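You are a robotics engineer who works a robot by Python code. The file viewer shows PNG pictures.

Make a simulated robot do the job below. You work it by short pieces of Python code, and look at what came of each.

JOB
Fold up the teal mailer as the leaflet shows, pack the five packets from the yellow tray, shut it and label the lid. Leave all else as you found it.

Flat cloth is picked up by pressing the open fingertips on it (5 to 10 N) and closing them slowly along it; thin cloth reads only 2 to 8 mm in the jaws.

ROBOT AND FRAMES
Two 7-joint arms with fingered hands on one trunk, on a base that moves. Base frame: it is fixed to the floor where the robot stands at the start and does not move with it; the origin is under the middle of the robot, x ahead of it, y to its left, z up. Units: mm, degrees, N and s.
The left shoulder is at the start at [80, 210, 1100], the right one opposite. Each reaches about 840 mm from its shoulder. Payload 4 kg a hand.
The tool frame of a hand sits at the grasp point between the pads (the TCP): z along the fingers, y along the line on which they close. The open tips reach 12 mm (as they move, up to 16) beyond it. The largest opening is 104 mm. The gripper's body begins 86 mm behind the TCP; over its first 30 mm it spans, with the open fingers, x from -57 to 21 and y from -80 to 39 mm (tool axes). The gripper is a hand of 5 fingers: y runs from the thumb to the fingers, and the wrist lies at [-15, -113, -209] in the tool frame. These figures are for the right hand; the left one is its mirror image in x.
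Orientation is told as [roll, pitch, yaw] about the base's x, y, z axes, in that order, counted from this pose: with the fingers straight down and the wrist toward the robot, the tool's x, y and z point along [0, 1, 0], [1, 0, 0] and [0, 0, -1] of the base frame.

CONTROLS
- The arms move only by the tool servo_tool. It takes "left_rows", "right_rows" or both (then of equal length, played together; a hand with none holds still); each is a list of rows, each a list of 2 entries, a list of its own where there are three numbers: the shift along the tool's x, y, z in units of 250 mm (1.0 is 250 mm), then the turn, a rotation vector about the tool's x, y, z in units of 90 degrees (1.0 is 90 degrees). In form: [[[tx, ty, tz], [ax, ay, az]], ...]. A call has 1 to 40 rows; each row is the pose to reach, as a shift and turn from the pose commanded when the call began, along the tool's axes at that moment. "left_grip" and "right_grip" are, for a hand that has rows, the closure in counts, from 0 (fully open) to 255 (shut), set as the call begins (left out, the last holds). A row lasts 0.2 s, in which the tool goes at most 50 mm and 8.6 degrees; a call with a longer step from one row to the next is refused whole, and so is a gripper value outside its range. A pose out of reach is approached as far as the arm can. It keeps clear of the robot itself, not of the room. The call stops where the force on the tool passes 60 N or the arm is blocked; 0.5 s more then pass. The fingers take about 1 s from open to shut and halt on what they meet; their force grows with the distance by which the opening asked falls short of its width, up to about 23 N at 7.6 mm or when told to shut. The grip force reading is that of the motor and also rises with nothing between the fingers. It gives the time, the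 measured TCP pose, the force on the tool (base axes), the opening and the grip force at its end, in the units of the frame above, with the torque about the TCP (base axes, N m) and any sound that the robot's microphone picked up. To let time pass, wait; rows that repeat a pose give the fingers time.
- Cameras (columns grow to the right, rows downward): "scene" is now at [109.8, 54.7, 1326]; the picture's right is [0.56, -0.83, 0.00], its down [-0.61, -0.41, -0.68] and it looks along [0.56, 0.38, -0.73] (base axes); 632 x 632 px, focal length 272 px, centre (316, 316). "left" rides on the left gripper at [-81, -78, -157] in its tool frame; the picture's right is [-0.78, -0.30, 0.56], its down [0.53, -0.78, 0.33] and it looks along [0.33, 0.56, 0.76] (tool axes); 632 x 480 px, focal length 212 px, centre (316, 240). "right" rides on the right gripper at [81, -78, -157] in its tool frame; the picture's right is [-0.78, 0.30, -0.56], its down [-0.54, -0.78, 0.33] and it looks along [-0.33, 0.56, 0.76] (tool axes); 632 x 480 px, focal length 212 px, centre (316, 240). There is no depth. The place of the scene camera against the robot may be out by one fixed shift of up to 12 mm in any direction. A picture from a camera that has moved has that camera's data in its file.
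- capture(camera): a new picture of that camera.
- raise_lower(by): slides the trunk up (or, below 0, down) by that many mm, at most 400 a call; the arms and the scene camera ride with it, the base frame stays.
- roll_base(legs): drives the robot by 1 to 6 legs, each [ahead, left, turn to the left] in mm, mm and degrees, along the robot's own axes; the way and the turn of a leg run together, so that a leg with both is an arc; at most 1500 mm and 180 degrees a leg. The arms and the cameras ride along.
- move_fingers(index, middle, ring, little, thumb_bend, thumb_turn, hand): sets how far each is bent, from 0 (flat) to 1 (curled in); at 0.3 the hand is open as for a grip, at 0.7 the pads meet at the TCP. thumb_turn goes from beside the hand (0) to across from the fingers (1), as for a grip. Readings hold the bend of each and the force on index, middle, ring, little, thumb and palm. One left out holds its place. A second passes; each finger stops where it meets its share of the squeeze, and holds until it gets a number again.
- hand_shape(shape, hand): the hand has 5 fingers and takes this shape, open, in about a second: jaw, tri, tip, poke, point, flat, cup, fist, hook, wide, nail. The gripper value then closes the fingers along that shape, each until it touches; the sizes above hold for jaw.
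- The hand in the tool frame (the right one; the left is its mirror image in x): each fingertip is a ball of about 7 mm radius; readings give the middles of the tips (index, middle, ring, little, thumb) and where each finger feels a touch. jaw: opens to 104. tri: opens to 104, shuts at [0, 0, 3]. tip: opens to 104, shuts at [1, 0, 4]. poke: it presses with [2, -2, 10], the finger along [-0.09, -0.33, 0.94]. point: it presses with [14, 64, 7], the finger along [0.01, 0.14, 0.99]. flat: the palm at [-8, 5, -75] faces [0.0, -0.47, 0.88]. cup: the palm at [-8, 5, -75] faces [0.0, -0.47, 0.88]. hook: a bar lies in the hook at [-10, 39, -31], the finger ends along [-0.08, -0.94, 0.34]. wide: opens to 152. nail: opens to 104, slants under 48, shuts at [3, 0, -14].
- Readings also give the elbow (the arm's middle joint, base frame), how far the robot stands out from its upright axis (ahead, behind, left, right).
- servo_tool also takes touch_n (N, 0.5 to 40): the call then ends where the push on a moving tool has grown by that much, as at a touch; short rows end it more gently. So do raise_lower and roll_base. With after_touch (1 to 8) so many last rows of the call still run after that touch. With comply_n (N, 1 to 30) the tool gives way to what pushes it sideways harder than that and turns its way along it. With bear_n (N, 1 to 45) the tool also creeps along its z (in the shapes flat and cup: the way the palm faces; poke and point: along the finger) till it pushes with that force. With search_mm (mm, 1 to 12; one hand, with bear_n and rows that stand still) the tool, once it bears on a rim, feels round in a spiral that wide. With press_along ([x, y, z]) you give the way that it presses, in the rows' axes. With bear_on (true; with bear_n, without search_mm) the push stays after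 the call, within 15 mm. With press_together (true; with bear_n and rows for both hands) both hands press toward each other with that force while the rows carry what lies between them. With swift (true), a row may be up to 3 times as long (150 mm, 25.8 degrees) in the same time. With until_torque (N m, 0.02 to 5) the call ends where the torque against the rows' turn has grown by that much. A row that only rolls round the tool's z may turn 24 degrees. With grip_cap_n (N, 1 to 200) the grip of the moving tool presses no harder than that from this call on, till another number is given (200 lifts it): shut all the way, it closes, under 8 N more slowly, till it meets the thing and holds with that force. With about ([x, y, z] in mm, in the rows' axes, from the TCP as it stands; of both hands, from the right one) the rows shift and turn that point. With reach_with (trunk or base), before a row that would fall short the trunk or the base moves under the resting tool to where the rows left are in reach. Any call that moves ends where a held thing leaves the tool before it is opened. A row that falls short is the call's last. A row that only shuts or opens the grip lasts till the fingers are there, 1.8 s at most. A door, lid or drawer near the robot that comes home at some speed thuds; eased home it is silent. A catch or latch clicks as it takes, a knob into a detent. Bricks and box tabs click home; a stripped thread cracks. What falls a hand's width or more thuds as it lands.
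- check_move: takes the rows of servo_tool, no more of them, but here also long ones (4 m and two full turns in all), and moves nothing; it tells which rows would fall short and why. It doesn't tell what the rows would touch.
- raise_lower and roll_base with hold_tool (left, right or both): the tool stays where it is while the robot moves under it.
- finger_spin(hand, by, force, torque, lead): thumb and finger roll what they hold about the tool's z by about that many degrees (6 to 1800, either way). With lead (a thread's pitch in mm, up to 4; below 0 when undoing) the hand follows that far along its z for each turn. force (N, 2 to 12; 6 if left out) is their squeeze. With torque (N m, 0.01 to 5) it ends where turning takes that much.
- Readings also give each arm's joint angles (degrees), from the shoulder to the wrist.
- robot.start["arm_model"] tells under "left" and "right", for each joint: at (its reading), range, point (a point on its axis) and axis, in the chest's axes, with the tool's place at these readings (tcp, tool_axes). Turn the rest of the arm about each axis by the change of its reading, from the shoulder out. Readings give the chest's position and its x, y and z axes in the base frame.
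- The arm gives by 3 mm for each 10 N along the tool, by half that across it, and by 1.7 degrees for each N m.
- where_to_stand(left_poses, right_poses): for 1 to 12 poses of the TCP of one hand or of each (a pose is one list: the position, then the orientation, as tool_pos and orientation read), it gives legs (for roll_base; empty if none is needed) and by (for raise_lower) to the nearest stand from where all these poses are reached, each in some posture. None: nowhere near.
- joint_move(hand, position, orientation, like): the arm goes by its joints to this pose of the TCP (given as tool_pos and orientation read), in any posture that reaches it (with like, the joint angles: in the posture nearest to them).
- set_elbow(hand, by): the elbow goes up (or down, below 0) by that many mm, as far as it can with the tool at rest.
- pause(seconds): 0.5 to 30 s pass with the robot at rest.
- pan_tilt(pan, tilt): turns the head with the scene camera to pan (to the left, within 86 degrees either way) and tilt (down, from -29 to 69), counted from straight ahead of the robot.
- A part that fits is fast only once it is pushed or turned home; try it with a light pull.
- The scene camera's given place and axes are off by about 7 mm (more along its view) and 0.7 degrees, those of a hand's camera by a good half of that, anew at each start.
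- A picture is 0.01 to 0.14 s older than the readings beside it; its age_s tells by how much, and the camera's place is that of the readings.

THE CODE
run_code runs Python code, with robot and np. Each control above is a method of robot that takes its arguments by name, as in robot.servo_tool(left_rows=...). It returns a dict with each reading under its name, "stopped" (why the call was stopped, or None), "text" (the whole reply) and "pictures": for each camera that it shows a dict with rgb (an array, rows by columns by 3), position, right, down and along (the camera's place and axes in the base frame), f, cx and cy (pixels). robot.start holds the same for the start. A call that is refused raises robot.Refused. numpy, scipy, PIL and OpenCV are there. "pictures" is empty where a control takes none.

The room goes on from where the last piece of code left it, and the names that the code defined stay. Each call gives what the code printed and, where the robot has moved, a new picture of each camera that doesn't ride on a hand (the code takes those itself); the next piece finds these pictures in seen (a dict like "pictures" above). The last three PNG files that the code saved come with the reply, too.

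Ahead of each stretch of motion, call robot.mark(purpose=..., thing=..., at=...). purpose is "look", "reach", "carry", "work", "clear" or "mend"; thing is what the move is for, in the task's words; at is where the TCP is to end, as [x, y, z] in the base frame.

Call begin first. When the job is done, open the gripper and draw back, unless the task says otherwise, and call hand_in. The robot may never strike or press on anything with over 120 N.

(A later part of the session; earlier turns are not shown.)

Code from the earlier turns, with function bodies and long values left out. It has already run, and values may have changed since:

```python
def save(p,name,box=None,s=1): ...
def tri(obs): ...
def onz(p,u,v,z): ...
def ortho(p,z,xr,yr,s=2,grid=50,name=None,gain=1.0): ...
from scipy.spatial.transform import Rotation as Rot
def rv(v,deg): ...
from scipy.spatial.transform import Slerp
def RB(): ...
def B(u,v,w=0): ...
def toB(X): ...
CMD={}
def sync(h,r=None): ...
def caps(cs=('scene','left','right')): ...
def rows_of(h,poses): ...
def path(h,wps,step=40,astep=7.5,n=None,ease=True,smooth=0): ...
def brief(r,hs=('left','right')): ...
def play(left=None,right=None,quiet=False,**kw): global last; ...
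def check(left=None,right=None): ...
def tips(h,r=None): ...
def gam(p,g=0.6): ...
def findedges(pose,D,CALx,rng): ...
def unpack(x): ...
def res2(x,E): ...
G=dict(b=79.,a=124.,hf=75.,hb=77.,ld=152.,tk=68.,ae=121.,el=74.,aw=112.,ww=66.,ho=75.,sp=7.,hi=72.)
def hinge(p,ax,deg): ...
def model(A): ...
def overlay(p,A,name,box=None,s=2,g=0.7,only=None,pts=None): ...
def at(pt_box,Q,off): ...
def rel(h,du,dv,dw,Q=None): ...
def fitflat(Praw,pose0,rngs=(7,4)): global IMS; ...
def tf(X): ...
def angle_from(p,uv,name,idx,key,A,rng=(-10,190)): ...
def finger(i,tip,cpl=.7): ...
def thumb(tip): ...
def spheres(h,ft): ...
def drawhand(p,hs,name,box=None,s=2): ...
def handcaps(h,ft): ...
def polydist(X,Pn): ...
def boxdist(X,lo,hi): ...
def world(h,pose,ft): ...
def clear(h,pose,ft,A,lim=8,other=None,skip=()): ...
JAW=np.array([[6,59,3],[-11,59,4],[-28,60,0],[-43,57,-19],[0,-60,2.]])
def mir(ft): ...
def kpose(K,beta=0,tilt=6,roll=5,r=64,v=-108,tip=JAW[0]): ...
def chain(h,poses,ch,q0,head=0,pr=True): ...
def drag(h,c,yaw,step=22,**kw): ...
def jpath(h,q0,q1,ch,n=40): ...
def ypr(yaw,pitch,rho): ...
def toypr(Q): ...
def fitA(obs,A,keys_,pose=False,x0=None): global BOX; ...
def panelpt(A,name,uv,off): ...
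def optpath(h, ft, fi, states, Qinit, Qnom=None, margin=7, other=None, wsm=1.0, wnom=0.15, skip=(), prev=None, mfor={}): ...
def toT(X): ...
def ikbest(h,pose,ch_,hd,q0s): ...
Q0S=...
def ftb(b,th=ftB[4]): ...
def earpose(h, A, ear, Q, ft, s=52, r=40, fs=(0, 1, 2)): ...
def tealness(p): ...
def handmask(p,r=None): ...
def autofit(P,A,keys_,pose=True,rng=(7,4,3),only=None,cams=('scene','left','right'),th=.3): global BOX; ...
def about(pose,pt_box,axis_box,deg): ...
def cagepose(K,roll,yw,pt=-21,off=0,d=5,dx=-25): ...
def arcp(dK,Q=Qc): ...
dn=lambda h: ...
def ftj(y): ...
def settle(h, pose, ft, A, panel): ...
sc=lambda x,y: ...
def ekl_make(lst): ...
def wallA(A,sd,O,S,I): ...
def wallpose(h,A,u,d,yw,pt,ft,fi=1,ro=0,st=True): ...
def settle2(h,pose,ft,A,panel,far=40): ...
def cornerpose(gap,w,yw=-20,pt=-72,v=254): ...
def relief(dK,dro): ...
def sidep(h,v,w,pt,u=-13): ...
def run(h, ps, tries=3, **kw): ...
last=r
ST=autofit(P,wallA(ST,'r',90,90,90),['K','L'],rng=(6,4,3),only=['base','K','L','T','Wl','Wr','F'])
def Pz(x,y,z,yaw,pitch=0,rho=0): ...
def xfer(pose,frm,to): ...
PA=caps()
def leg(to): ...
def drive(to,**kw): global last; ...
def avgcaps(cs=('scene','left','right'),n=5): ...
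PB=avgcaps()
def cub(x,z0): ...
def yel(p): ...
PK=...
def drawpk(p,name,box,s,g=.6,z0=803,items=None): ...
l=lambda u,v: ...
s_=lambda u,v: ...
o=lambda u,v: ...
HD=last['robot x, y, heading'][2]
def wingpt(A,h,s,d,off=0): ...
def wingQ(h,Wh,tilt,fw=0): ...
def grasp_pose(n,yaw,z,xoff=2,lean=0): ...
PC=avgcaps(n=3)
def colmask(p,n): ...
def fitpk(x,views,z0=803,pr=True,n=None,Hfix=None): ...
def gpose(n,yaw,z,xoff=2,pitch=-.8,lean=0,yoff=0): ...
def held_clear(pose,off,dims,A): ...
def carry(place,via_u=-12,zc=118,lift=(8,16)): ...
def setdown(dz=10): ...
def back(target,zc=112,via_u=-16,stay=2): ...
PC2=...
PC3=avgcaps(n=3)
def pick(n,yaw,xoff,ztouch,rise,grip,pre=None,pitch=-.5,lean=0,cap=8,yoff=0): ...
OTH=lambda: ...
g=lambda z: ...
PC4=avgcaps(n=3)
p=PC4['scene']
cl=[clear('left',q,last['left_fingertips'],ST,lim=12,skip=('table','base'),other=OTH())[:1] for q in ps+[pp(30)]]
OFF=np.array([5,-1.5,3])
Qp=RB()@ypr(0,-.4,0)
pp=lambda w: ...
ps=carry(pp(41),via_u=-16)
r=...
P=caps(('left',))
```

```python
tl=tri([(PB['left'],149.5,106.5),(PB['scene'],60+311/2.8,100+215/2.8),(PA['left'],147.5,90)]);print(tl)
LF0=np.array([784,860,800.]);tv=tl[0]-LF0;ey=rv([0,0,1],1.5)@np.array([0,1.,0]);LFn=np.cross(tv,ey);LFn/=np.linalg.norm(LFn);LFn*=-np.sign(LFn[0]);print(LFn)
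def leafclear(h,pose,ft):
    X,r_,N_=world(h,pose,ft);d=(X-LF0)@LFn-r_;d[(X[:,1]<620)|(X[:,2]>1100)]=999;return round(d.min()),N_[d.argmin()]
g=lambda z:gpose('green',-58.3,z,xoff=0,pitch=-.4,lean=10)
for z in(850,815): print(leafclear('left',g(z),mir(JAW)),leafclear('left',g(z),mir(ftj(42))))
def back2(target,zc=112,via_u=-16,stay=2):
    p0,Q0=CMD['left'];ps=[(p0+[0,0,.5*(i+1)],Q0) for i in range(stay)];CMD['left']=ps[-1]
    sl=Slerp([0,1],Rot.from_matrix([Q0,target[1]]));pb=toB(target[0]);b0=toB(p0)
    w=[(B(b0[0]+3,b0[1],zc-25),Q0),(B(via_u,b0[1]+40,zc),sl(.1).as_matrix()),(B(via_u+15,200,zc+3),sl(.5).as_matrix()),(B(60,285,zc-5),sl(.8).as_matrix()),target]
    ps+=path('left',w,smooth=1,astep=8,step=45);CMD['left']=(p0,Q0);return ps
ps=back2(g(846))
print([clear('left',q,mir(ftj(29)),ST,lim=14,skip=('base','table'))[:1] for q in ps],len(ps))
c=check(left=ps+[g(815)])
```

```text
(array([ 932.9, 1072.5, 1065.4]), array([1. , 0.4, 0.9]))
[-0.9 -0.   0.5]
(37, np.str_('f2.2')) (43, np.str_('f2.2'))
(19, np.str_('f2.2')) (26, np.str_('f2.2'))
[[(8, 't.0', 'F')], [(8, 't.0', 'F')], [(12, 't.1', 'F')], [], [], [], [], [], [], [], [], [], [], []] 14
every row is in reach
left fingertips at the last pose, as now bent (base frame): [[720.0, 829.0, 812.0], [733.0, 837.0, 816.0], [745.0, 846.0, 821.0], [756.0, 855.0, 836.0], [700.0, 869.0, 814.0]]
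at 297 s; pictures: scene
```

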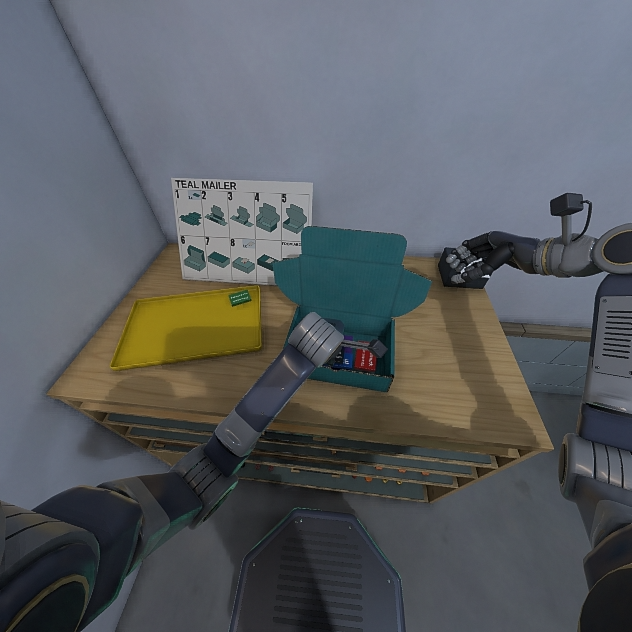

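```python
robot.mark(purpose='reach',thing='green packet',at=[float(x) for x in g(815)[0]])
r=play(left=ps,left_grip=182)
r=robot.hand_shape(shape='tri',hand='left');last=r;brief(r,('left',));print(r['left_fingertips'],r['left_joint angles'],r['chest position'],CMD['left'][0])
PC5=avgcaps(n=3)
PK['green']=fitpk(PK['green'],[(PC5['left'],6),(PC['left'],1.5),(PC2['left'],1)],z0=804,n='green',Hfix=9.5)
drawpk(PC5['left'],'a.png',(200,130,480,410),3.8,z0=804)
```

```text
t 301.7 stopped: None
  left pos [709.3, 846.7, 845.7] box [137.2 321.6  45.7] ori [10.0, -0.4, -58.1] F [-0.7, -0.3, 0.7] gap 41.1 ff [0.0, 0.1, 0.1, 0.0, 0.1, 0.1]
  right pos [631.6, 319.2, 1038.2] box [  89.3 -209.4  238.2] ori [45.1, 0.1, -2.3] F [-0.9, 0.4, -0.1] gap 43.1 ff [0.0, 0.0, 0.0, 0.1, 0.1, 0.1]
   left joints allow a turn about the tool's z of [10.0, -160.0]
t 302.6 stopped: None
  left pos [709.2, 846.7, 845.7] box [137.1 321.6  45.7] ori [10.0, -0.4, -58.1] F [-0.6, 0.3, 0.3] gap 95.7 ff [0.1, 0.1, 0.1, 0.0, 0.0, 0.0]
[[-9.3, 57.7, 4.0], [8.7, 59.7, 4.5], [24.9, -8.4, -50.4], [37.9, -8.8, -57.9], [0.2, -58.7, 1.7]] [20.8, 65.0, -13.1, 29.5, 46.5, -76.4, -81.8] [37.3, 524.0, 1159.1] [711.5 848.8 846. ]
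[713.  849.3 121.7  59.4  43.9   9.5] n [79 65 84] sh [[-0.0, -0.0], [0.4, 0.9], [1.3, 0.3]] err 0.09
at 303 s; pictures: scene, a.png
```

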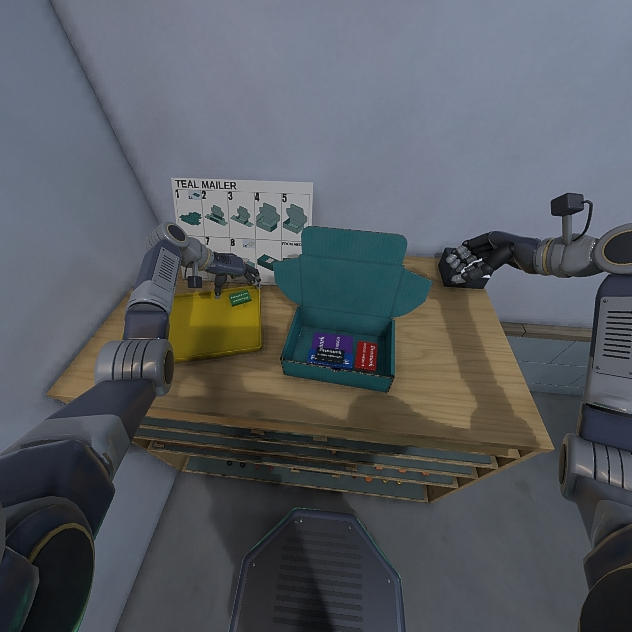

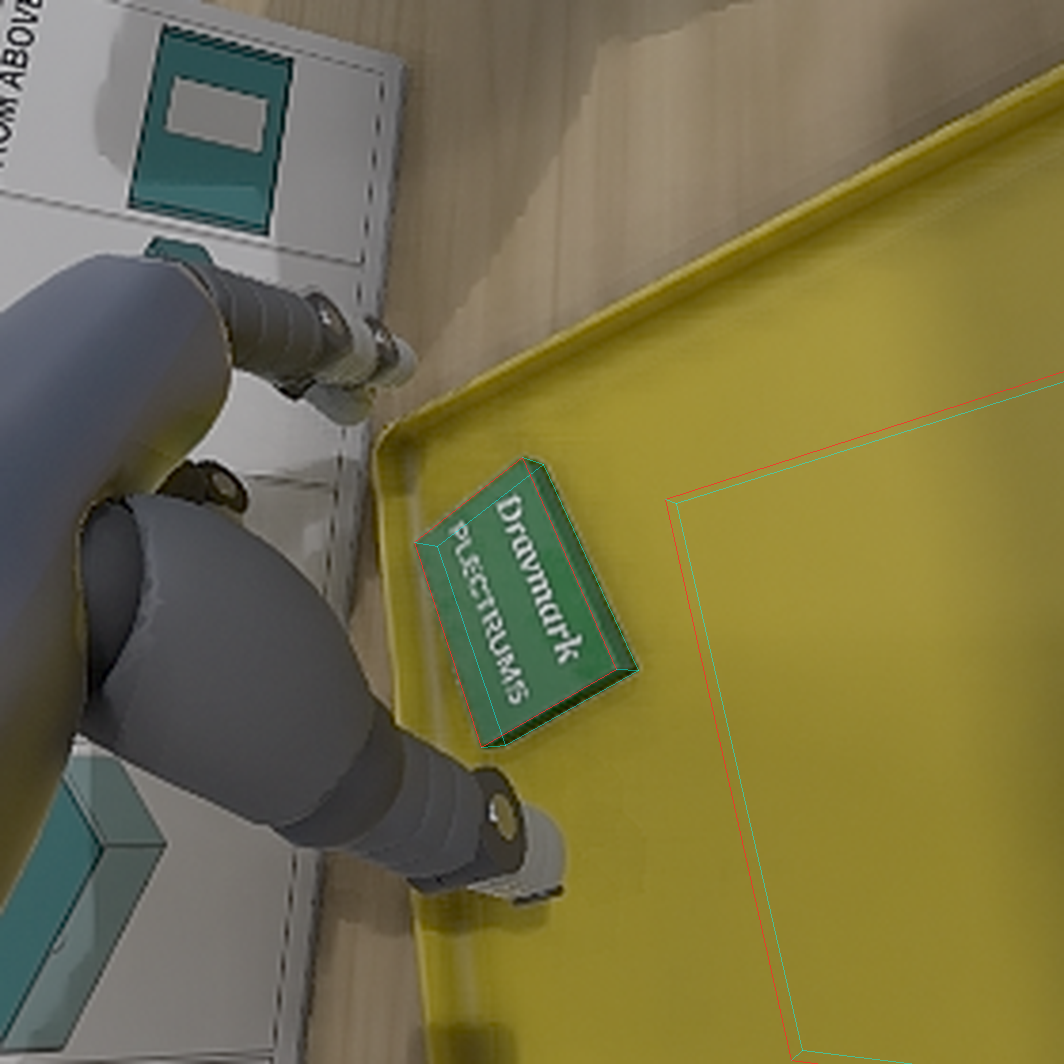

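```python
sync('left')
c=check(left=[gpose('green',-58.3,812,xoff=0,pitch=-1.5,lean=7)])
if 'every row' in c['text']:
    r=pick('green',-58.3,0,816,0,170,pre=84,pitch=-1.5,lean=7)
P=caps(('left',));save(gam(P['left'],.6),'l.png',box=(200,130,480,410),s=3.8)
```

```text
every row is in reach
left fingertips at the last pose, as now bent (base frame): [[740.0, 796.0, 811.0], [755.0, 806.0, 812.0], [727.0, 868.0, 870.0], [735.0, 874.0, 879.0], [685.0, 902.0, 812.0]]
t 305.1 stopped: stopped in row 5 (left hand): the force on the tool changed by as much as was asked; the commanded pose now lies on the row's line, as far along as the tool got
  left pos [715.9, 851.9, 817.1] box [143.5 327.2  17.1] ori [7.2, -1.1, -58.6] F [0.2, -0.3, 0.0] gap 69.3 ff [0.1, 0.1, 0.0, 0.0, 0.4, 0.0]
  right pos [631.7, 319.3, 1038.1] box [  89.4 -209.3  238.1] ori [45.1, 0.1, -2.3] F [-0.2, 0.1, -0.2] gap 43.1 ff [0.0, 0.0, 0.1, 0.0, 0.0, 0.0]
   left_touch [None, None, None, None, [-3.8, -47.9, 11.6]]
   left joints allow a turn about the tool's z of [0.0, -150.0]
   stopped in row 5 (left hand) the force on the tool changed by as much as was asked; the commanded pose now lies on the row's line, as far along as the tool got
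touch z 817.1 target [713.  849.3 817.1] [[-7.9, 42.6, 4.4], [9.1, 41.9, 4.0], [25.1, -7.6, -55.4], [36.3, -8.1, -61.5], [0.2, -42.6, 3.1]]
t 306.7 stopped: None
  left pos [715.9, 851.9, 816.8] box [143.5 327.2  16.8] ori [7.2, -1.4, -58.5] F [0.1, 0.0, 3.1] gap 54.9 ff [3.1, 4.2, 0.0, 0.0, 10.4, 0.0]
  right pos [631.3, 319.1, 1038.3] box [  89.  -209.5  238.3] ori [45.2, 0.1, -2.3] F [-0.7, -0.2, -0.4] gap 43.1 ff [0.0, 0.0, 0.0, 0.0, 0.0, 0.0]
   left_mean force [-0.6, 0.32, 2.69]
   left_touch [[-8.2, 29.8, 3.3], [8.3, 30.7, 4.8], None, None, [-1.6, -32.6, 6.6]]
   right_mean force [0.13, 0.0, -0.18]
   left joints allow a turn about the tool's z of [0.0, -150.0]
[[-7.8, 34.7, 3.1], [8.9, 35.0, 4.3], [25.9, -7.3, -63.3], [36.4, -7.1, -68.9], [0.6, -36.0, 3.3]] 8.1
at 307 s; pictures: scene, l.png
```

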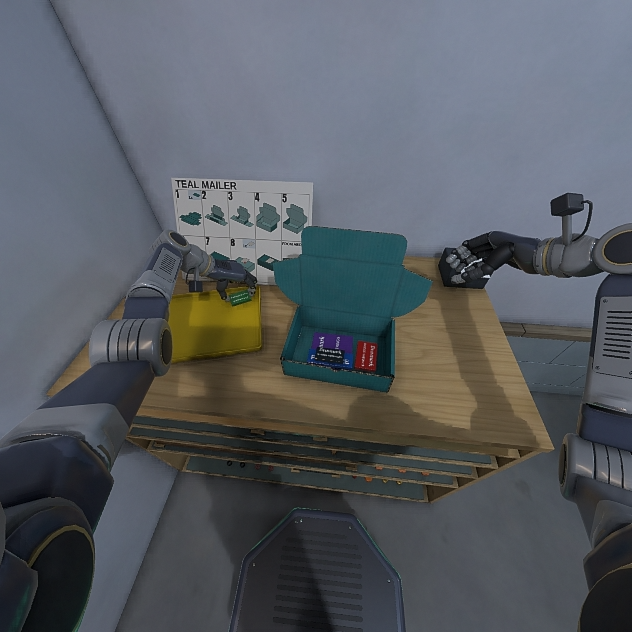

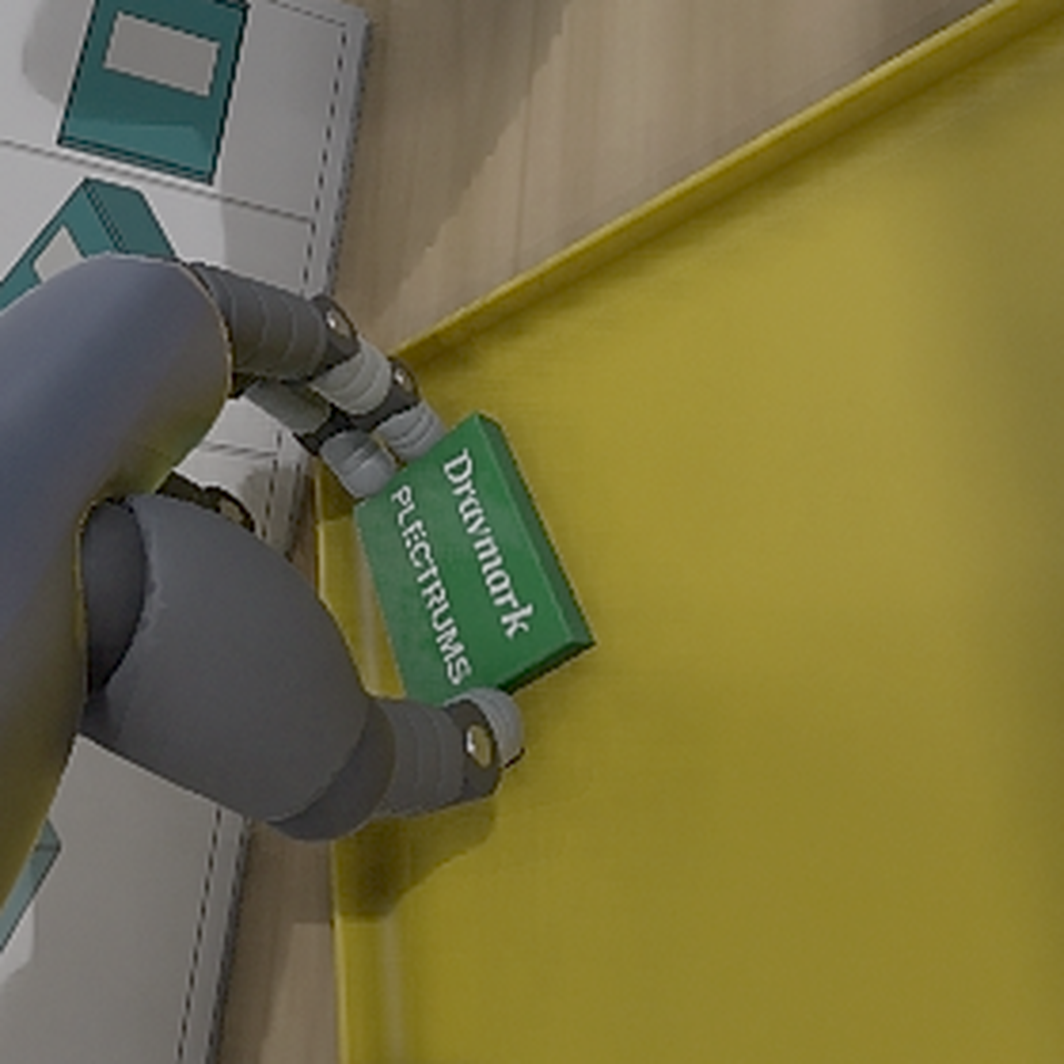

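```python
OFF=np.array([-3.5,-.5,6])
for yw,u in((-88,20),(-80,21),(-70,25)):
    Qp=RB()@ypr(yw,-1.4,0)@rv([0,1,0],7.2);pz=at((u,20,16),Qp,OFF)
    print(yw,u,clear('left',pz,last['left_fingertips'],ST,lim=16,skip=('table','base')))
Qp=RB()@ypr(-80,-1.4,0)@rv([0,1,0],7.2)
pp=lambda w:at((21,22,w),Qp,OFF)
sync('left');p0,Q0=CMD['left'];ps=[(p0+[0,0,d],Q0) for d in(8,16)];CMD['left']=ps[-1]
sl=Slerp([0,1],Rot.from_matrix([Q0,Qp]));pb=toB(pp(26)[0])
ps+=path('left',[(B(125,318,65),Q0),(B(25,255,112),sl(.1).as_matrix()),(B(0,190,116),sl(.3).as_matrix()),(B(8,55,114),sl(.9).as_matrix()),(B(pb[0]-3,pb[1],80),Qp),pp(26)],smooth=1,step=42);CMD['left']=(p0,Q0)
print([clear('left',q,last['left_fingertips'],ST,lim=16,skip=('table','base'))[:1] for q in ps],len(ps))
```

```text
-88 20 [(11, 'palm', 'L'), (13, 'f3.0', 'K'), (14, 'f3.0', 'L'), (14, 'f3.1', 'K'), (15, 'f3.1', 'L')]
-80 21 [(8, 'palm', 'L'), (11, 'f3.0', 'K'), (11, 'f3.0', 'L'), (12, 'f3.1', 'K'), (12, 'f3.1', 'L')]
-70 25 [(2, 'palm', 'L'), (6, 'f3.0', 'K'), (6, 'f3.0', 'L'), (7, 'f3.1', 'K'), (8, 'f3.1', 'L')]
[[], [], [], [], [], [], [], [], [], [], [], [], [], [(13, 'palm', 'L')], [(9, 'palm', 'L')]] 15
at 307 s; pictures: none, as the robot has not moved
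```

```python
Qp=RB()@ypr(-87,-1.4,0)@rv([0,1,0],7.2)
pp=lambda w:at((20,22,w),Qp,OFF)
sync('left');p0,Q0=CMD['left'];ps=[(p0+[0,0,d],Q0) for d in(8,16)];CMD['left']=ps[-1]
sl=Slerp([0,1],Rot.from_matrix([Q0,Qp]));pb=toB(pp(26)[0])
ps+=path('left',[(B(125,318,65),Q0),(B(25,255,112),sl(.1).as_matrix()),(B(0,190,116),sl(.3).as_matrix()),(B(8,55,114),sl(.9).as_matrix()),(B(pb[0]-3,pb[1],80),Qp),pp(24)],smooth=1,step=42);CMD['left']=(p0,Q0)
robot.mark(purpose='carry',thing='green packet',at=[float(x) for x in pp(16)[0]])
r=play(left=ps)
if r['stopped'] is None and r['left_finger forces'][4]>3:
    r=setdown(15)
P=caps();save(gam(P['left'],.6),'l.png',box=(150,60,600,480),s=2.4)
save(gam(P['right'],.6),'r.png',s=2)
```

```text
t 310.4 stopped: None
  left pos [577.7, 553.8, 829.4] box [22.3 21.8 29.4] ori [7.1, -1.5, -90.0] F [-0.1, 0.1, 0.3] gap 54.9 ff [3.2, 4.2, 0.0, 0.0, 7.3, 0.1]
  right pos [631.7, 317.8, 1037.4] box [  89.5 -210.8  237.4] ori [45.2, 0.1, -2.3] F [0.6, 0.4, 0.0] gap 43.1 ff [0.0, 0.0, 0.1, 0.0, 0.0, 0.0]
   left_touch [[-9.2, 30.3, 3.8], [8.1, 30.0, 4.2], None, None, [-0.1, -29.8, 2.8]]
   left joints allow a turn about the tool's z of [80.0, -230.0]
t 311.7 stopped: stopped in row 4 (left hand): the force on the tool changed by as much as was asked; the commanded pose now lies on the row's line, as far along as the tool got
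  left pos [578.5, 553.2, 823.4] box [23.1 21.2 23.4] ori [7.1, -1.5, -89.9] F [0.9, -0.9, -0.6] gap 55.2 ff [3.5, 4.0, 0.0, 0.1, 7.7, 0.1]
  right pos [632.0, 317.9, 1037.2] box [  89.8 -210.7  237.2] ori [45.2, 0.1, -2.3] F [-0.2, -0.6, 0.6] gap 43.1 ff [0.1, 0.0, 0.0, 0.0, 0.0, 0.1]
   left_touch [[-9.3, 30.2, 4.1], [7.7, 29.8, 3.8], None, None, [-0.7, -29.9, 3.2]]
   left joints allow a turn about the tool's z of [80.0, -230.0]
   stopped in row 4 (left hand) the force on the tool changed by as much as was asked; the commanded pose now lies on the row's line, as far along as the tool got
at 312 s; pictures: scene, l.png, r.png
```

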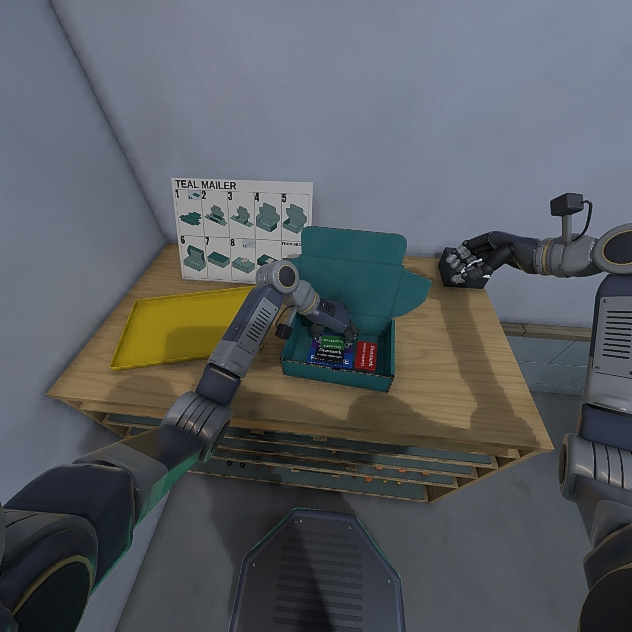

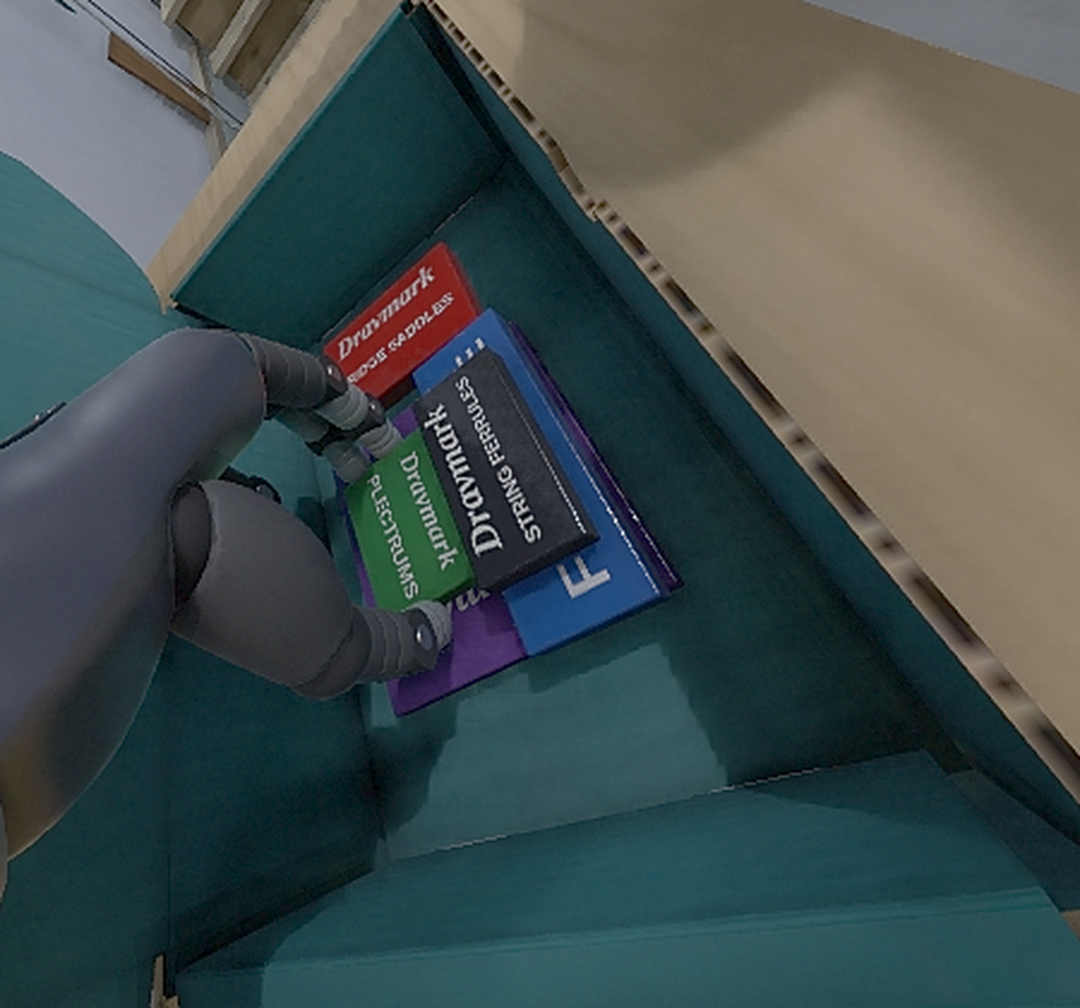

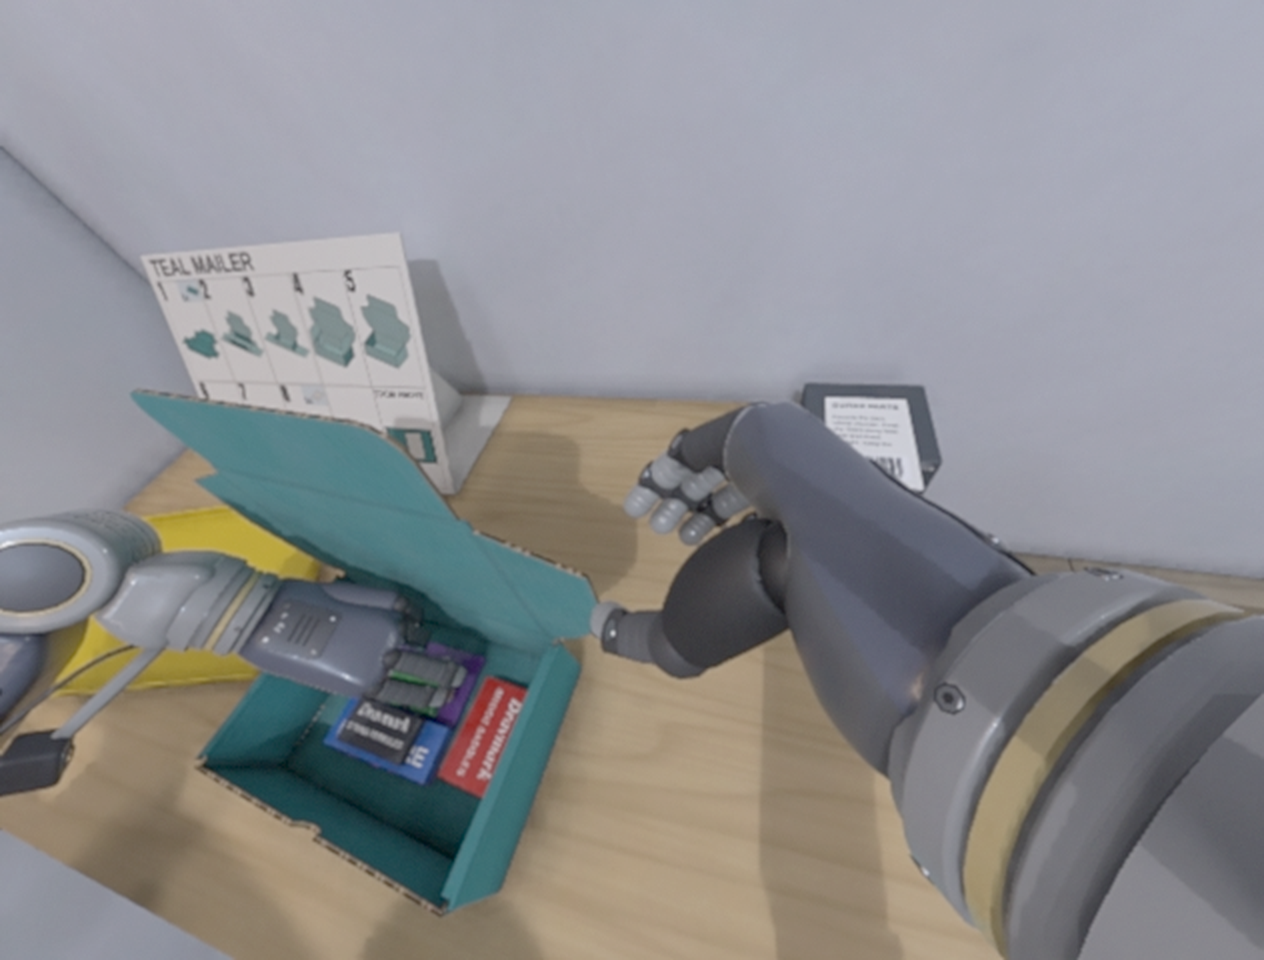

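```python
P=avgcaps(n=3)
A=autofit(P,ST,['L','T','Wr','F'],pose=True,rng=(5,3,2))
overlay(P['right'],A,'r.png',box=(40,170,340,470),s=3.6)
overlay(P['scene'],A,'s.png',box=(250,210,450,410),s=5)
print(wingpt(A,'right',112,50),wingpt(A,'left',112,50),panelpt(A,'T',(G['b']+G['hb']+G['ld']+68,0),0),G)
```

```text
{'L': -2.1, 'T': 0.3, 'Wr': -0.0, 'F': 86.7} [551.1 533.8 800. ] -3.46 n {'scene': 107, 'left': 55, 'right': 123} {'base': 21, 'F': 51, 'K': 1, 'T': 50, 'EFl': 5, 'Ol': 8, 'Sl': 4, 'EFr': 17, 'EKr': 14, 'Wr': 49, 'Or': 35, 'Sr': 20, 'L': 1, 'Wl': 9} med err 0.32
[  89.8 -162.   189.7] [ 89.8 162.  189.7] [ 97.2   0.  297.4] {'b': 79.0, 'a': 124.0, 'hf': 75.0, 'hb': 77.0, 'ld': 152.0, 'tk': 68.0, 'ae': 121.0, 'el': 74.0, 'aw': 112.0, 'ww': 66.0, 'ho': 75.0, 'sp': 7.0, 'hi': 72.0}
at 312 s; pictures: r.png, s.png
```

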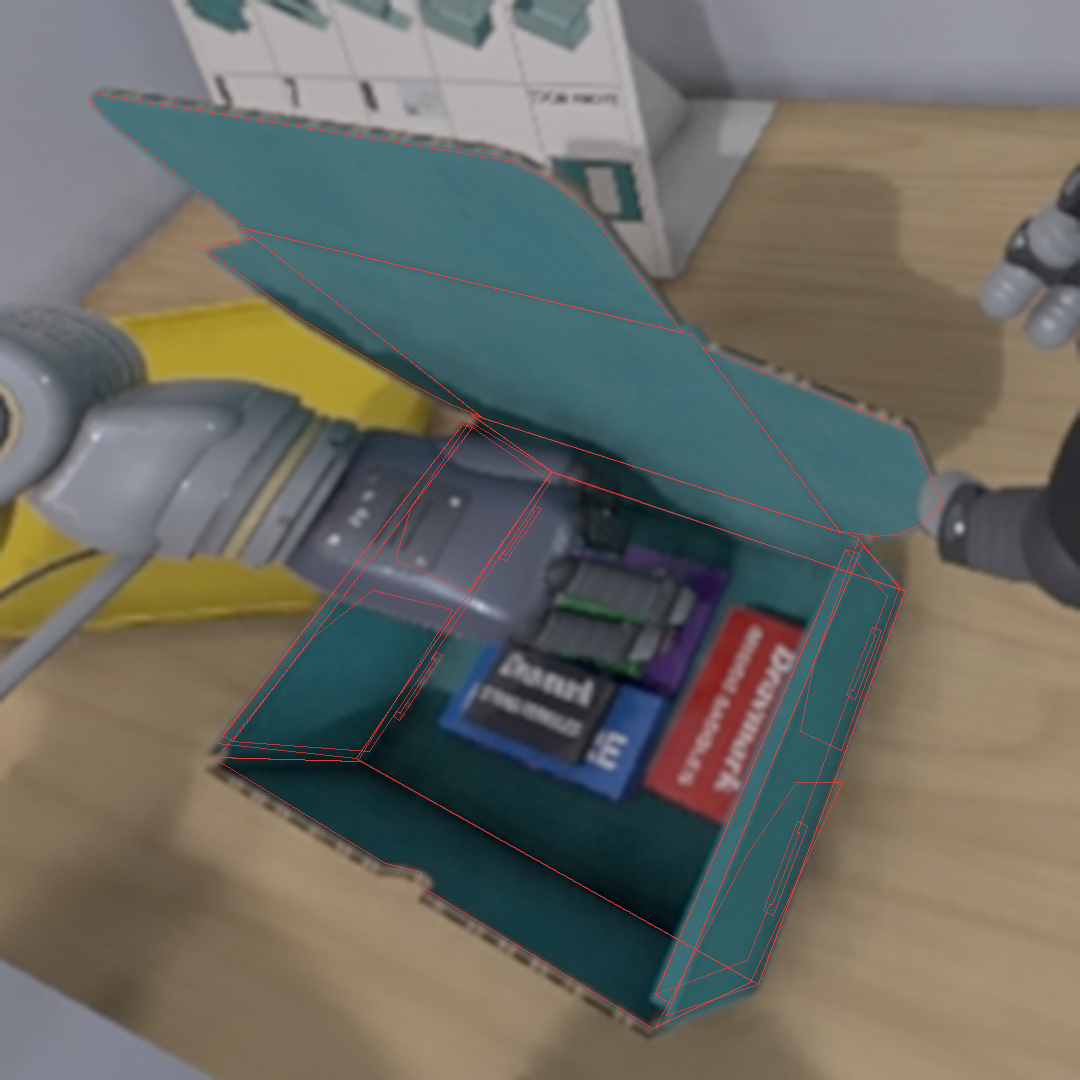

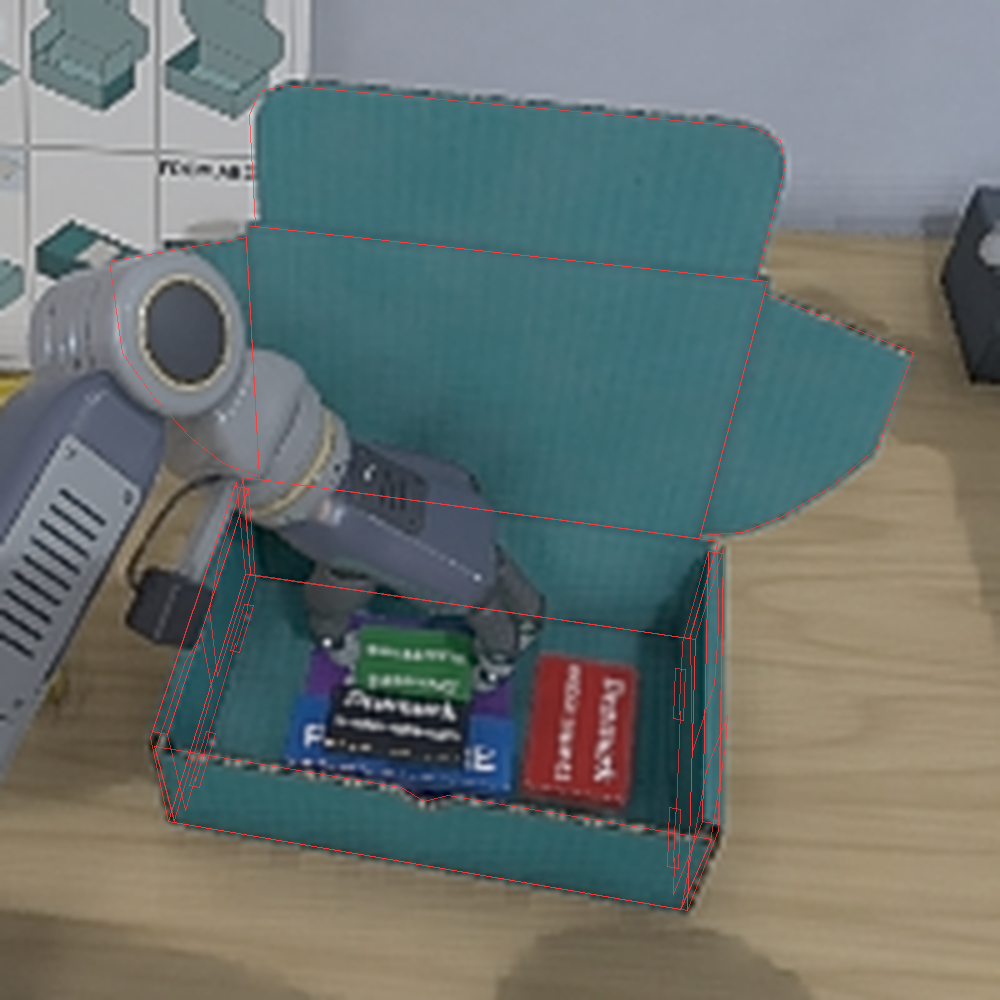

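```python
ST.update(A);ST.update(K=88.,Wr=0.,Wl=0.)
def TRI(h,y):
    f=np.array([[8,y,4],[-9,y,4],[-25,-8,-58],[-37,-8,-64],[0,-y,3.]]);return mir(f) if h=='left' else f
UT=G['b']+G['hb']+G['ld']
CH=np.array(last['chest position'])
def tuckpose(A,t,v,yaw,pitch,y=40):
    ft=TRI('left',y);return at(panelpt(A,'T',(UT+t,v),-8),RB()@ypr(yaw,pitch,0),(ft[0]+ft[1])/2)
for dz in(0,100):
  print('trunk',dz)
  seq=[tuckpose({**ST,'T':T},52,10,-5,pt) for T,pt in((0,-25),(45,-22),(90,-18),(140,-10))]
  chain('left',seq,CH+[0,0,dz],[15,50,-70,85,40,-63,13],HD)
for q,T in zip(seq,(0,45,90,140)): print(T,toB(q[0]).round(),clear('left',q,TRI('left',40),{**ST,'T':T},lim=8,other=('right',at(wingpt(ST,'right',112,50),wingQ('right',0,40),(0,0,3)),TRI('right',8))))
for tilt in(35,45):
    print('tilt',tilt);sq={'left':[],'right':[]}
    for W,Wh,L,fw in[(0,0,-2,0),(30,32,-2,0),(60,52,-2,0),(93,63,0,0),(93,63,25,15),(93,63,48,28)]:
        A_={**ST,'Wr':W,'Wl':W,'L':L,'T':68}
        for h in sq: sq[h].append(at(wingpt(A_,h,112,50),wingQ(h,Wh,tilt,fw),(0,0,3)))
        print(W,L,toB(sq['right'][-1][0]).round(),[c for c in clear('right',sq['right'][-1],TRI('right',8),A_,lim=12,other=('left',sq['left'][-1],TRI('left',8))) if not(c[2]=='Wr' and c[1] in('f0.2','f1.2','t.2'))][:7])
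    for dz in(0,100):
        print(' trunk',dz);chain('right',sq['right'],CH+[0,0,dz],last['right_joint angles'],HD)
```

```text
trunk 0
    [ 18.6  80.4 -70.6  98.2  28.2 -79.6  60.2] 0.0 [ 372.6  860.5 1103. ]
    [ 21.2  85.8 -74.6 105.   34.9 -83.4  67. ] 0.0 [ 370.1  874.6 1132.1]
    [ 22.5  86.3 -78.9 108.1  37.6 -84.   71.3] 0.0 [ 367.2  880.7 1136.2]
    [ 21.2  84.7 -80.9 101.4  43.3 -81.3  67.8] 0.0 [ 369.7  874.7 1128.8]
trunk 100
    [-31.   33.    4.6  98.3 -16.1 -70.4  10.9] 0.0 [234.1 664.8 996.5]
    [-50.2  32.   26.  105.4 -21.7 -74.4   2.8] 0.0 [196.4 623.8 994.9]
    [-49.7  26.9  23.3 107.3 -20.6 -77.    6.3] 0.0 [181.5 642.9 983.1]
    [-52.6  30.9  31.1  99.6 -21.  -78.3   2.4] 0.0 [187.5 622.4 992.5]
0 [ 67.  13. 268.] [(-4, 'f0.1', 'T'), (-3, 'f0.2', 'T'), (-1, 'f1.1', 'T'), (0, 'f1.2', 'T')]
45 [ 26.  13. 263.] [(-1, 'f0.2', 'T'), (0, 'f1.2', 'T')]
90 [  2.  13. 233.] [(0, 'f0.2', 'T'), (0, 'f1.2', 'T')]
140 [ 11.  13. 195.] [(-1, 'f1.2', 'T'), (0, 'f0.2', 'T'), (6, 'f1.1', 'T'), (8, 'f0.1', 'T')]
tilt 35
0 -2 [  89. -164.  191.] [(8, 'f0.1', 'Wr'), (9, 't.1', 'Wr'), (10, 'f1.1', 'Wr')]
30 -2 [  63. -157.  193.] [(8, 'f0.1', 'Wr'), (9, 'f1.1', 'Wr'), (9, 't.1', 'Wr')]
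60 -2 [  44. -139.  194.] [(6, 't.1', 'Wr'), (9, 'f0.1', 'Wr')]
93 0 [  34. -110.  193.] [(0, 't.1', 'Wr'), (9, 'f0.1', 'Wr')]
93 25 [ -11. -110.  163.] [(0, 't.1', 'Wr'), (9, 'f0.1', 'Wr')]
93 48 [ -36. -110.  120.] [(0, 't.1', 'Wr'), (9, 'f0.1', 'Wr'), (12, 'f3.1', 'Or')]
 trunk 0
    [ 54.   48.9 -51.2  87.7  75.4 -63.4  32.4] 0.0 [250.3 136.6 951.4]
    [ 43.1  26.8 -42.4 114.9  20.5 -70.2  70.3] 0.0 [210.4 227.  883.7]
    [-50.4  22.9  43.7 120.2 -25.9 -72.5  69.8] 0.0 [177.  407.4 876.5]
    [-60.1  25.   39.3 115.9 -49.  -76.2  89. ] 0.0 [166.1 422.3 880. ]
    [ 51.8 -17.8 -76.7 119.  -67.5 -51.3 116. ] 0.0 [ 48.6 375.7 873.8]
    [-24.9 -14.7 -13.2 108.6 -90.3 -57.7 159. ] 0.0 [ 44.2 268.  872.7]
 trunk 100
    [ 49.3  33.7 -42.9  80.8  69.6 -62.   15.3] 0.0 [ 222.4  194.8 1000.5]
    [ 24.8   7.6 -18.7 107.2  18.5 -53.6  50.9] 0.0 [143.3 302.3 958.3]
    [-31.2   2.8  19.2 112.2 -25.1 -56.5  91.7] 0.0 [118.9 319.3 957.6]
    [-44.9   6.7  19.4 108.1 -46.3 -68.5 112.2] 0.0 [132.2 332.8 958.1]
    [ 32.3 -19.5 -52.4 104.7 -82.5 -41.  142. ] 0.0 [ 21.3 357.2 979.2]
    [-50.4 -13.7   6.2  92.9 -90.  -64.7 172. ] 15.3 [ 70.  245.  971.2]
tilt 45
0 -2 [  89. -164.  192.] [(8, 'f0.1', 'Wr'), (9, 't.1', 'Wr'), (10, 'f1.1', 'Wr')]
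30 -2 [  63. -157.  194.] [(8, 'f0.1', 'Wr'), (9, 'f1.1', 'Wr'), (9, 't.1', 'Wr')]
60 -2 [  45. -138.  195.] [(7, 't.1', 'Wr'), (8, 'f0.1', 'Wr'), (12, 'f1.1', 'Wr')]
93 0 [  34. -110.  194.] [(1, 't.1', 'Wr'), (8, 'f0.1', 'Wr')]
93 25 [ -10. -110.  163.] [(1, 't.1', 'Wr'), (8, 'f0.1', 'Wr')]
93 48 [ -36. -110.  121.] [(1, 't.1', 'Wr'), (7, 'f0.1', 'Wr'), (8, 't.0', 'T')]
 trunk 0
    [ 55.2  57.5 -59.1  89.8  71.9 -63.1  38.5] 0.0 [263.2 109.4 988.2]
    [ 53.2  48.6 -64.5 113.3  26.  -75.6  87.8] 0.0 [251.8 135.5 953.2]
    [-64.5  46.2  64.2 116.9 -41.3 -72.1  46.6] 0.0 [190.6 517.  944.6]
    [-68.8  41.6  53.9 112.2 -58.8 -76.2  71.9] 0.0 [170.8 501.8 926.4]
    [-45.3   5.1   9.9 119.7 -55.9 -78.1 109.8] 0.0 [128.4 323.9 857.6]
    [ 16.6 -17.6 -47.9 113.  -85.  -53.2 138.5] 0.0 [ 21.9 326.6 876.1]
 trunk 100
    [ 51.5  38.8 -51.3  84.8  61.9 -61.9  22.8] 0.0 [ 232.   171.9 1016.5]
    [ 28.9  14.2 -28.6 107.8   9.6 -64.6  56.9] 0.0 [172.5 282.8 963. ]
    [-42.8  11.5  32.1 111.2 -27.1 -68.7  79.7] 0.0 [148.8 354.6 960.9]
    [-54.9  15.7  33.2 106.7 -46.  -76.4  97.2] 0.0 [151.7 377.2 965. ]
    [ 45.5 -18.8 -66.6 107.7 -70.6 -49.8 121.4] 0.0 [ 37.1 373.2 976.6]
    [-18.7 -13.8 -18.4  95.4 -89.8 -59.2 162.4] 0.0 [ 44.8 277.4 971.1]
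at 312 s; pictures: none, as the robot has not moved
```

```python
def wseq(h,tilt,WhE,fwE,LE=46,s=112,d=51):
    out=[]
    for W,Wh,L,fw in[(0,0,-2,0),(15,18,-2,0),(30,32,-2,0),(45,42,-2,0),(60,WhE-9,-2,0),(75,WhE-4,-1,0),(93,WhE,0,0)]+[(93,WhE,LE*k,fwE*k) for k in(.25,.5,.75,1)]:
        A_={**ST,'Wr':W,'Wl':W,'L':L,'T':68};out.append((at(wingpt(A_,h,s,d),wingQ(h,Wh,tilt,fw),(0,0,3)),A_))
    return out
sync('right')
for tilt,WhE,fwE in((45,62,28),(45,62,18),(40,60,18),(35,60,12)):
    R_=wseq('right',tilt,WhE,fwE);L_=wseq('left',tilt,WhE,fwE)
    print('==',tilt,WhE,fwE,[c for c in clear('right',R_[-1][0],TRI('right',8),R_[-1][1],lim=12,other=('left',L_[-1][0],TRI('left',8))) if not(c[2]=='Wr' and c[1] in('f0.2','f1.2','t.2'))][:7])
    lpre=[(B(-10,40,150),RB()@ypr(-70,0,0)),(B(0,200,260),L_[0][0][1])]
    r_=robot.check_move(right_rows=rows_of('right',[CMD['right']]*2+[q for q,_ in R_]),left_rows=rows_of('left',lpre+[q for q,_ in L_]))
    print([l for l in r_['text'].split('\n') if 'fingertips' not in l])
```

```text
== 45 62 28 [(1, 't.1', 'Wr'), (7, 'f0.1', 'Wr'), (11, 't.0', 'T')]
['every row is in reach']
== 45 62 18 [(1, 't.0', 'T'), (2, 't.1', 'Wr'), (7, 'f0.1', 'Wr'), (7, 't.1', 'T')]
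['every row is in reach']
== 40 60 18 [(1, 't.1', 'Wr'), (6, 't.0', 'T'), (8, 'f0.1', 'Wr'), (11, 't.1', 'T')]
['every row is in reach']
== 35 60 12 [(1, 't.1', 'Wr'), (5, 't.0', 'T'), (8, 'f0.1', 'Wr'), (10, 't.1', 'T')]
['every row is in reach']
at 312 s; pictures: scene
```

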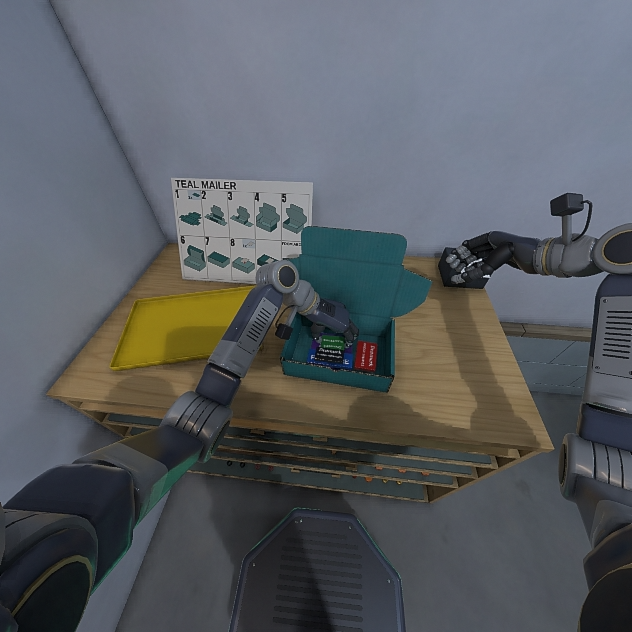

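```python
TILT=40
rp=at(wingpt(ST,'right',112,50),wingQ('right',0,TILT),(0,0,3))
def tuckpose(A,t,v,yaw,pitch,y=42,off=8):
    ft=TRI('left',y);return at(panelpt(A,'T',(UT+t,v),-off),RB()@ypr(yaw,pitch,0),(ft[0]+ft[1])/2)
TV=-25
t0=tuckpose(ST,54,TV,-3,-17,off=19);t0h=(t0[0]+[0,0,34],t0[1])
p0,Q0=CMD['left'];pl=[(p0+[0,0,.5],Q0),(p0+[0,0,1.5],Q0)];CMD['left']=pl[-1]
sl=Slerp([0,1],Rot.from_matrix([Q0,t0[1]]));S_=lambda k:sl(k).as_matrix()
pl+=path('left',[(B(12,21,75),Q0),(B(-12,12,150),S_(.22)),(B(-5,-5,255),S_(.65)),(B(25,-20,312),S_(.93)),t0h,t0],smooth=1,astep=8);CMD['left']=(p0,Q0)
print([clear('left',q,TRI('left',42),ST,lim=12,skip=('table','base'),other=('right',rp,TRI('right',25)))[:1] for q in pl],len(pl))
sync('right');pr=path('right',[rp],n=6)
print([clear('right',q,TRI('right',25),ST,lim=12)[:1] for q in pr],clear('right',CMD['right'],TRI('right',60),ST,lim=25))
SW=[(0,55,-17),(15,53,-17),(30,50,-17),(45,48,-17),(60,46,-17),(75,45,-17),(90,45,-17),(105,46,-16),(120,49,-14),(132,52,-12),(142,55,-10)]
sw=[tuckpose({**ST,'T':T},t,TV,-3,pt) for T,t,pt in SW]
print([[c for c in clear('left',q,TRI('left',42),{**ST,'T':T},lim=10,other=('right',rp,TRI('right',8))) if c[1] not in('f0.2','f1.2')][:2] for q,(T,_,_) in zip(sw,SW)])
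c=check(left=pl+sw,right=pr)
```

```text
[[(8, 'palm', 'L')], [(8, 'palm', 'L')], [], [], [], [], [], [], [], [], [], [], [], [], [(8, 'f1.2', 'T')], [(4, 'f0.2', 'T')], [(9, 'f0.1', 'T')]] 17
[[], [], [], [], [], []] []
[[(-1, 'f0.1', 'T'), (1, 'f1.1', 'T')], [(2, 'f0.1', 'T'), (5, 'f1.1', 'T')], [(6, 'f0.1', 'T'), (9, 'f1.1', 'T')], [], [], [], [], [], [], [(10, 'f1.1', 'T')], [(7, 'f1.1', 'T'), (8, 'f0.1', 'T')]]
every row is in reach
left fingertips at the last pose, as now bent (base frame): [[591.0, 497.0, 992.0], [593.0, 515.0, 992.0], [545.0, 536.0, 1055.0], [545.0, 548.0, 1059.0], [524.0, 513.0, 981.0]]
right fingertips at the last pose, as now bent (base frame): [[659.0, 370.0, 993.0], [658.0, 360.0, 981.0], [659.0, 346.0, 971.0], [659.0, 328.0, 968.0], [601.0, 370.0, 990.0]]
at 312 s; pictures: scene
```

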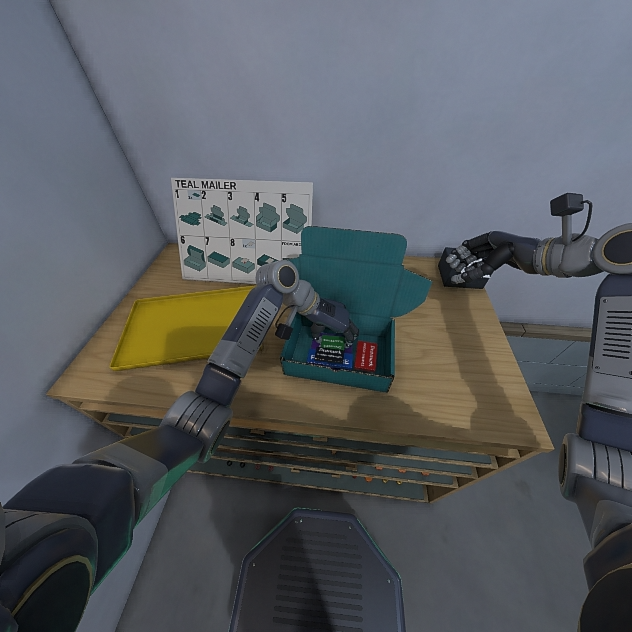

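```python
t0h=(t0[0]+[4,0,46],t0[1])
p0,Q0=CMD['left'];pl=[(p0+[0,0,.5],Q0),(p0+[0,0,1.5],Q0)];CMD['left']=pl[-1]
pl+=path('left',[(B(10,21,75),Q0),(B(-12,12,150),S_(.22)),(B(-8,-5,255),S_(.65)),(B(22,-20,322),S_(.93)),t0h,t0],smooth=1,astep=8);CMD['left']=(p0,Q0)
print([clear('left',q,TRI('left',42),ST,lim=14,skip=('table','base'))[:1] for q in pl],len(pl))
robot.mark(purpose='reach',thing="tuck flap (left hand) and right wing (right hand) of the mailer's lid",at=[float(x) for x in t0[0]])
r=robot.hand_shape(shape='tri',hand='right');last=r
sync('right');pr=path('right',[rp],n=len(pl)-4)
r=play(left=pl,right=pr,left_grip=84,right_grip=165)
print(r['left_fingertips'],r['right_fingertips'],r['chest position'])
print(toB(tips('left')),toB(tips('right')),toB(CMD['left'][0]),toB(CMD['right'][0]))
P=caps()
overlay(P['right'],ST,'r.png',box=(100,100,460,460),s=3)
overlay(P['left'],ST,'l.png',box=(150,100,600,480),s=2.4)
```

```text
[[(8, 'palm', 'L')], [(8, 'palm', 'L')], [], [], [], [], [], [], [], [], [], [], [], [], [], [(9, 'f0.2', 'T')], [(9, 'f0.1', 'T')]] 17
t 317.3 stopped: None
  left pos [624.6, 503.9, 1074.8] box [ 75.2 -25.4 274.8] ori [0.0, -16.9, -6.7] F [-0.1, -0.1, 0.6] gap 71.1 ff [0.0, 0.0, 0.0, 0.1, 0.1, 0.1]
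  right pos [630.3, 365.7, 991.6] box [  89.2 -163.   191.6] ori [50.1, 0.0, -3.4] F [-0.3, -0.9, 0.8] gap 35.8 ff [0.0, 0.0, 0.1, 0.0, 0.0, 0.0]
   left joints allow a turn about the tool's z of [130.0, -110.0]
   right joints allow a turn about the tool's z of [130.0, -110.0]
[[-9.7, 42.6, 3.8], [9.0, 42.0, 3.6], [25.5, -7.0, -54.9], [36.7, -7.6, -61.9], [0.0, -42.8, 3.2]] [[8.0, 25.0, 3.9], [-7.8, 26.3, 3.5], [-24.7, -6.9, -54.5], [-36.6, -7.9, -60.5], [-0.6, -26.1, 3.1]] [37.2, 523.1, 1158.2]
[[116.4 -37.4 283.5]
 [116.9 -18.7 283.6]
 [ 54.    1.4 325.3]
 [ 52.   12.7 331.8]
 [ 35.2 -23.1 259.3]] [[ 114.2 -154.8  195.2]
 [ 115.5 -165.3  183.4]
 [  82.4 -220.7  207.6]
 [  81.4 -232.9  202.3]
 [  63.1 -161.   189.2]] [ 73.9 -23.3 273.7] [  89.8 -164.3  191.6]
at 317 s; pictures: scene, r.png, l.png
```

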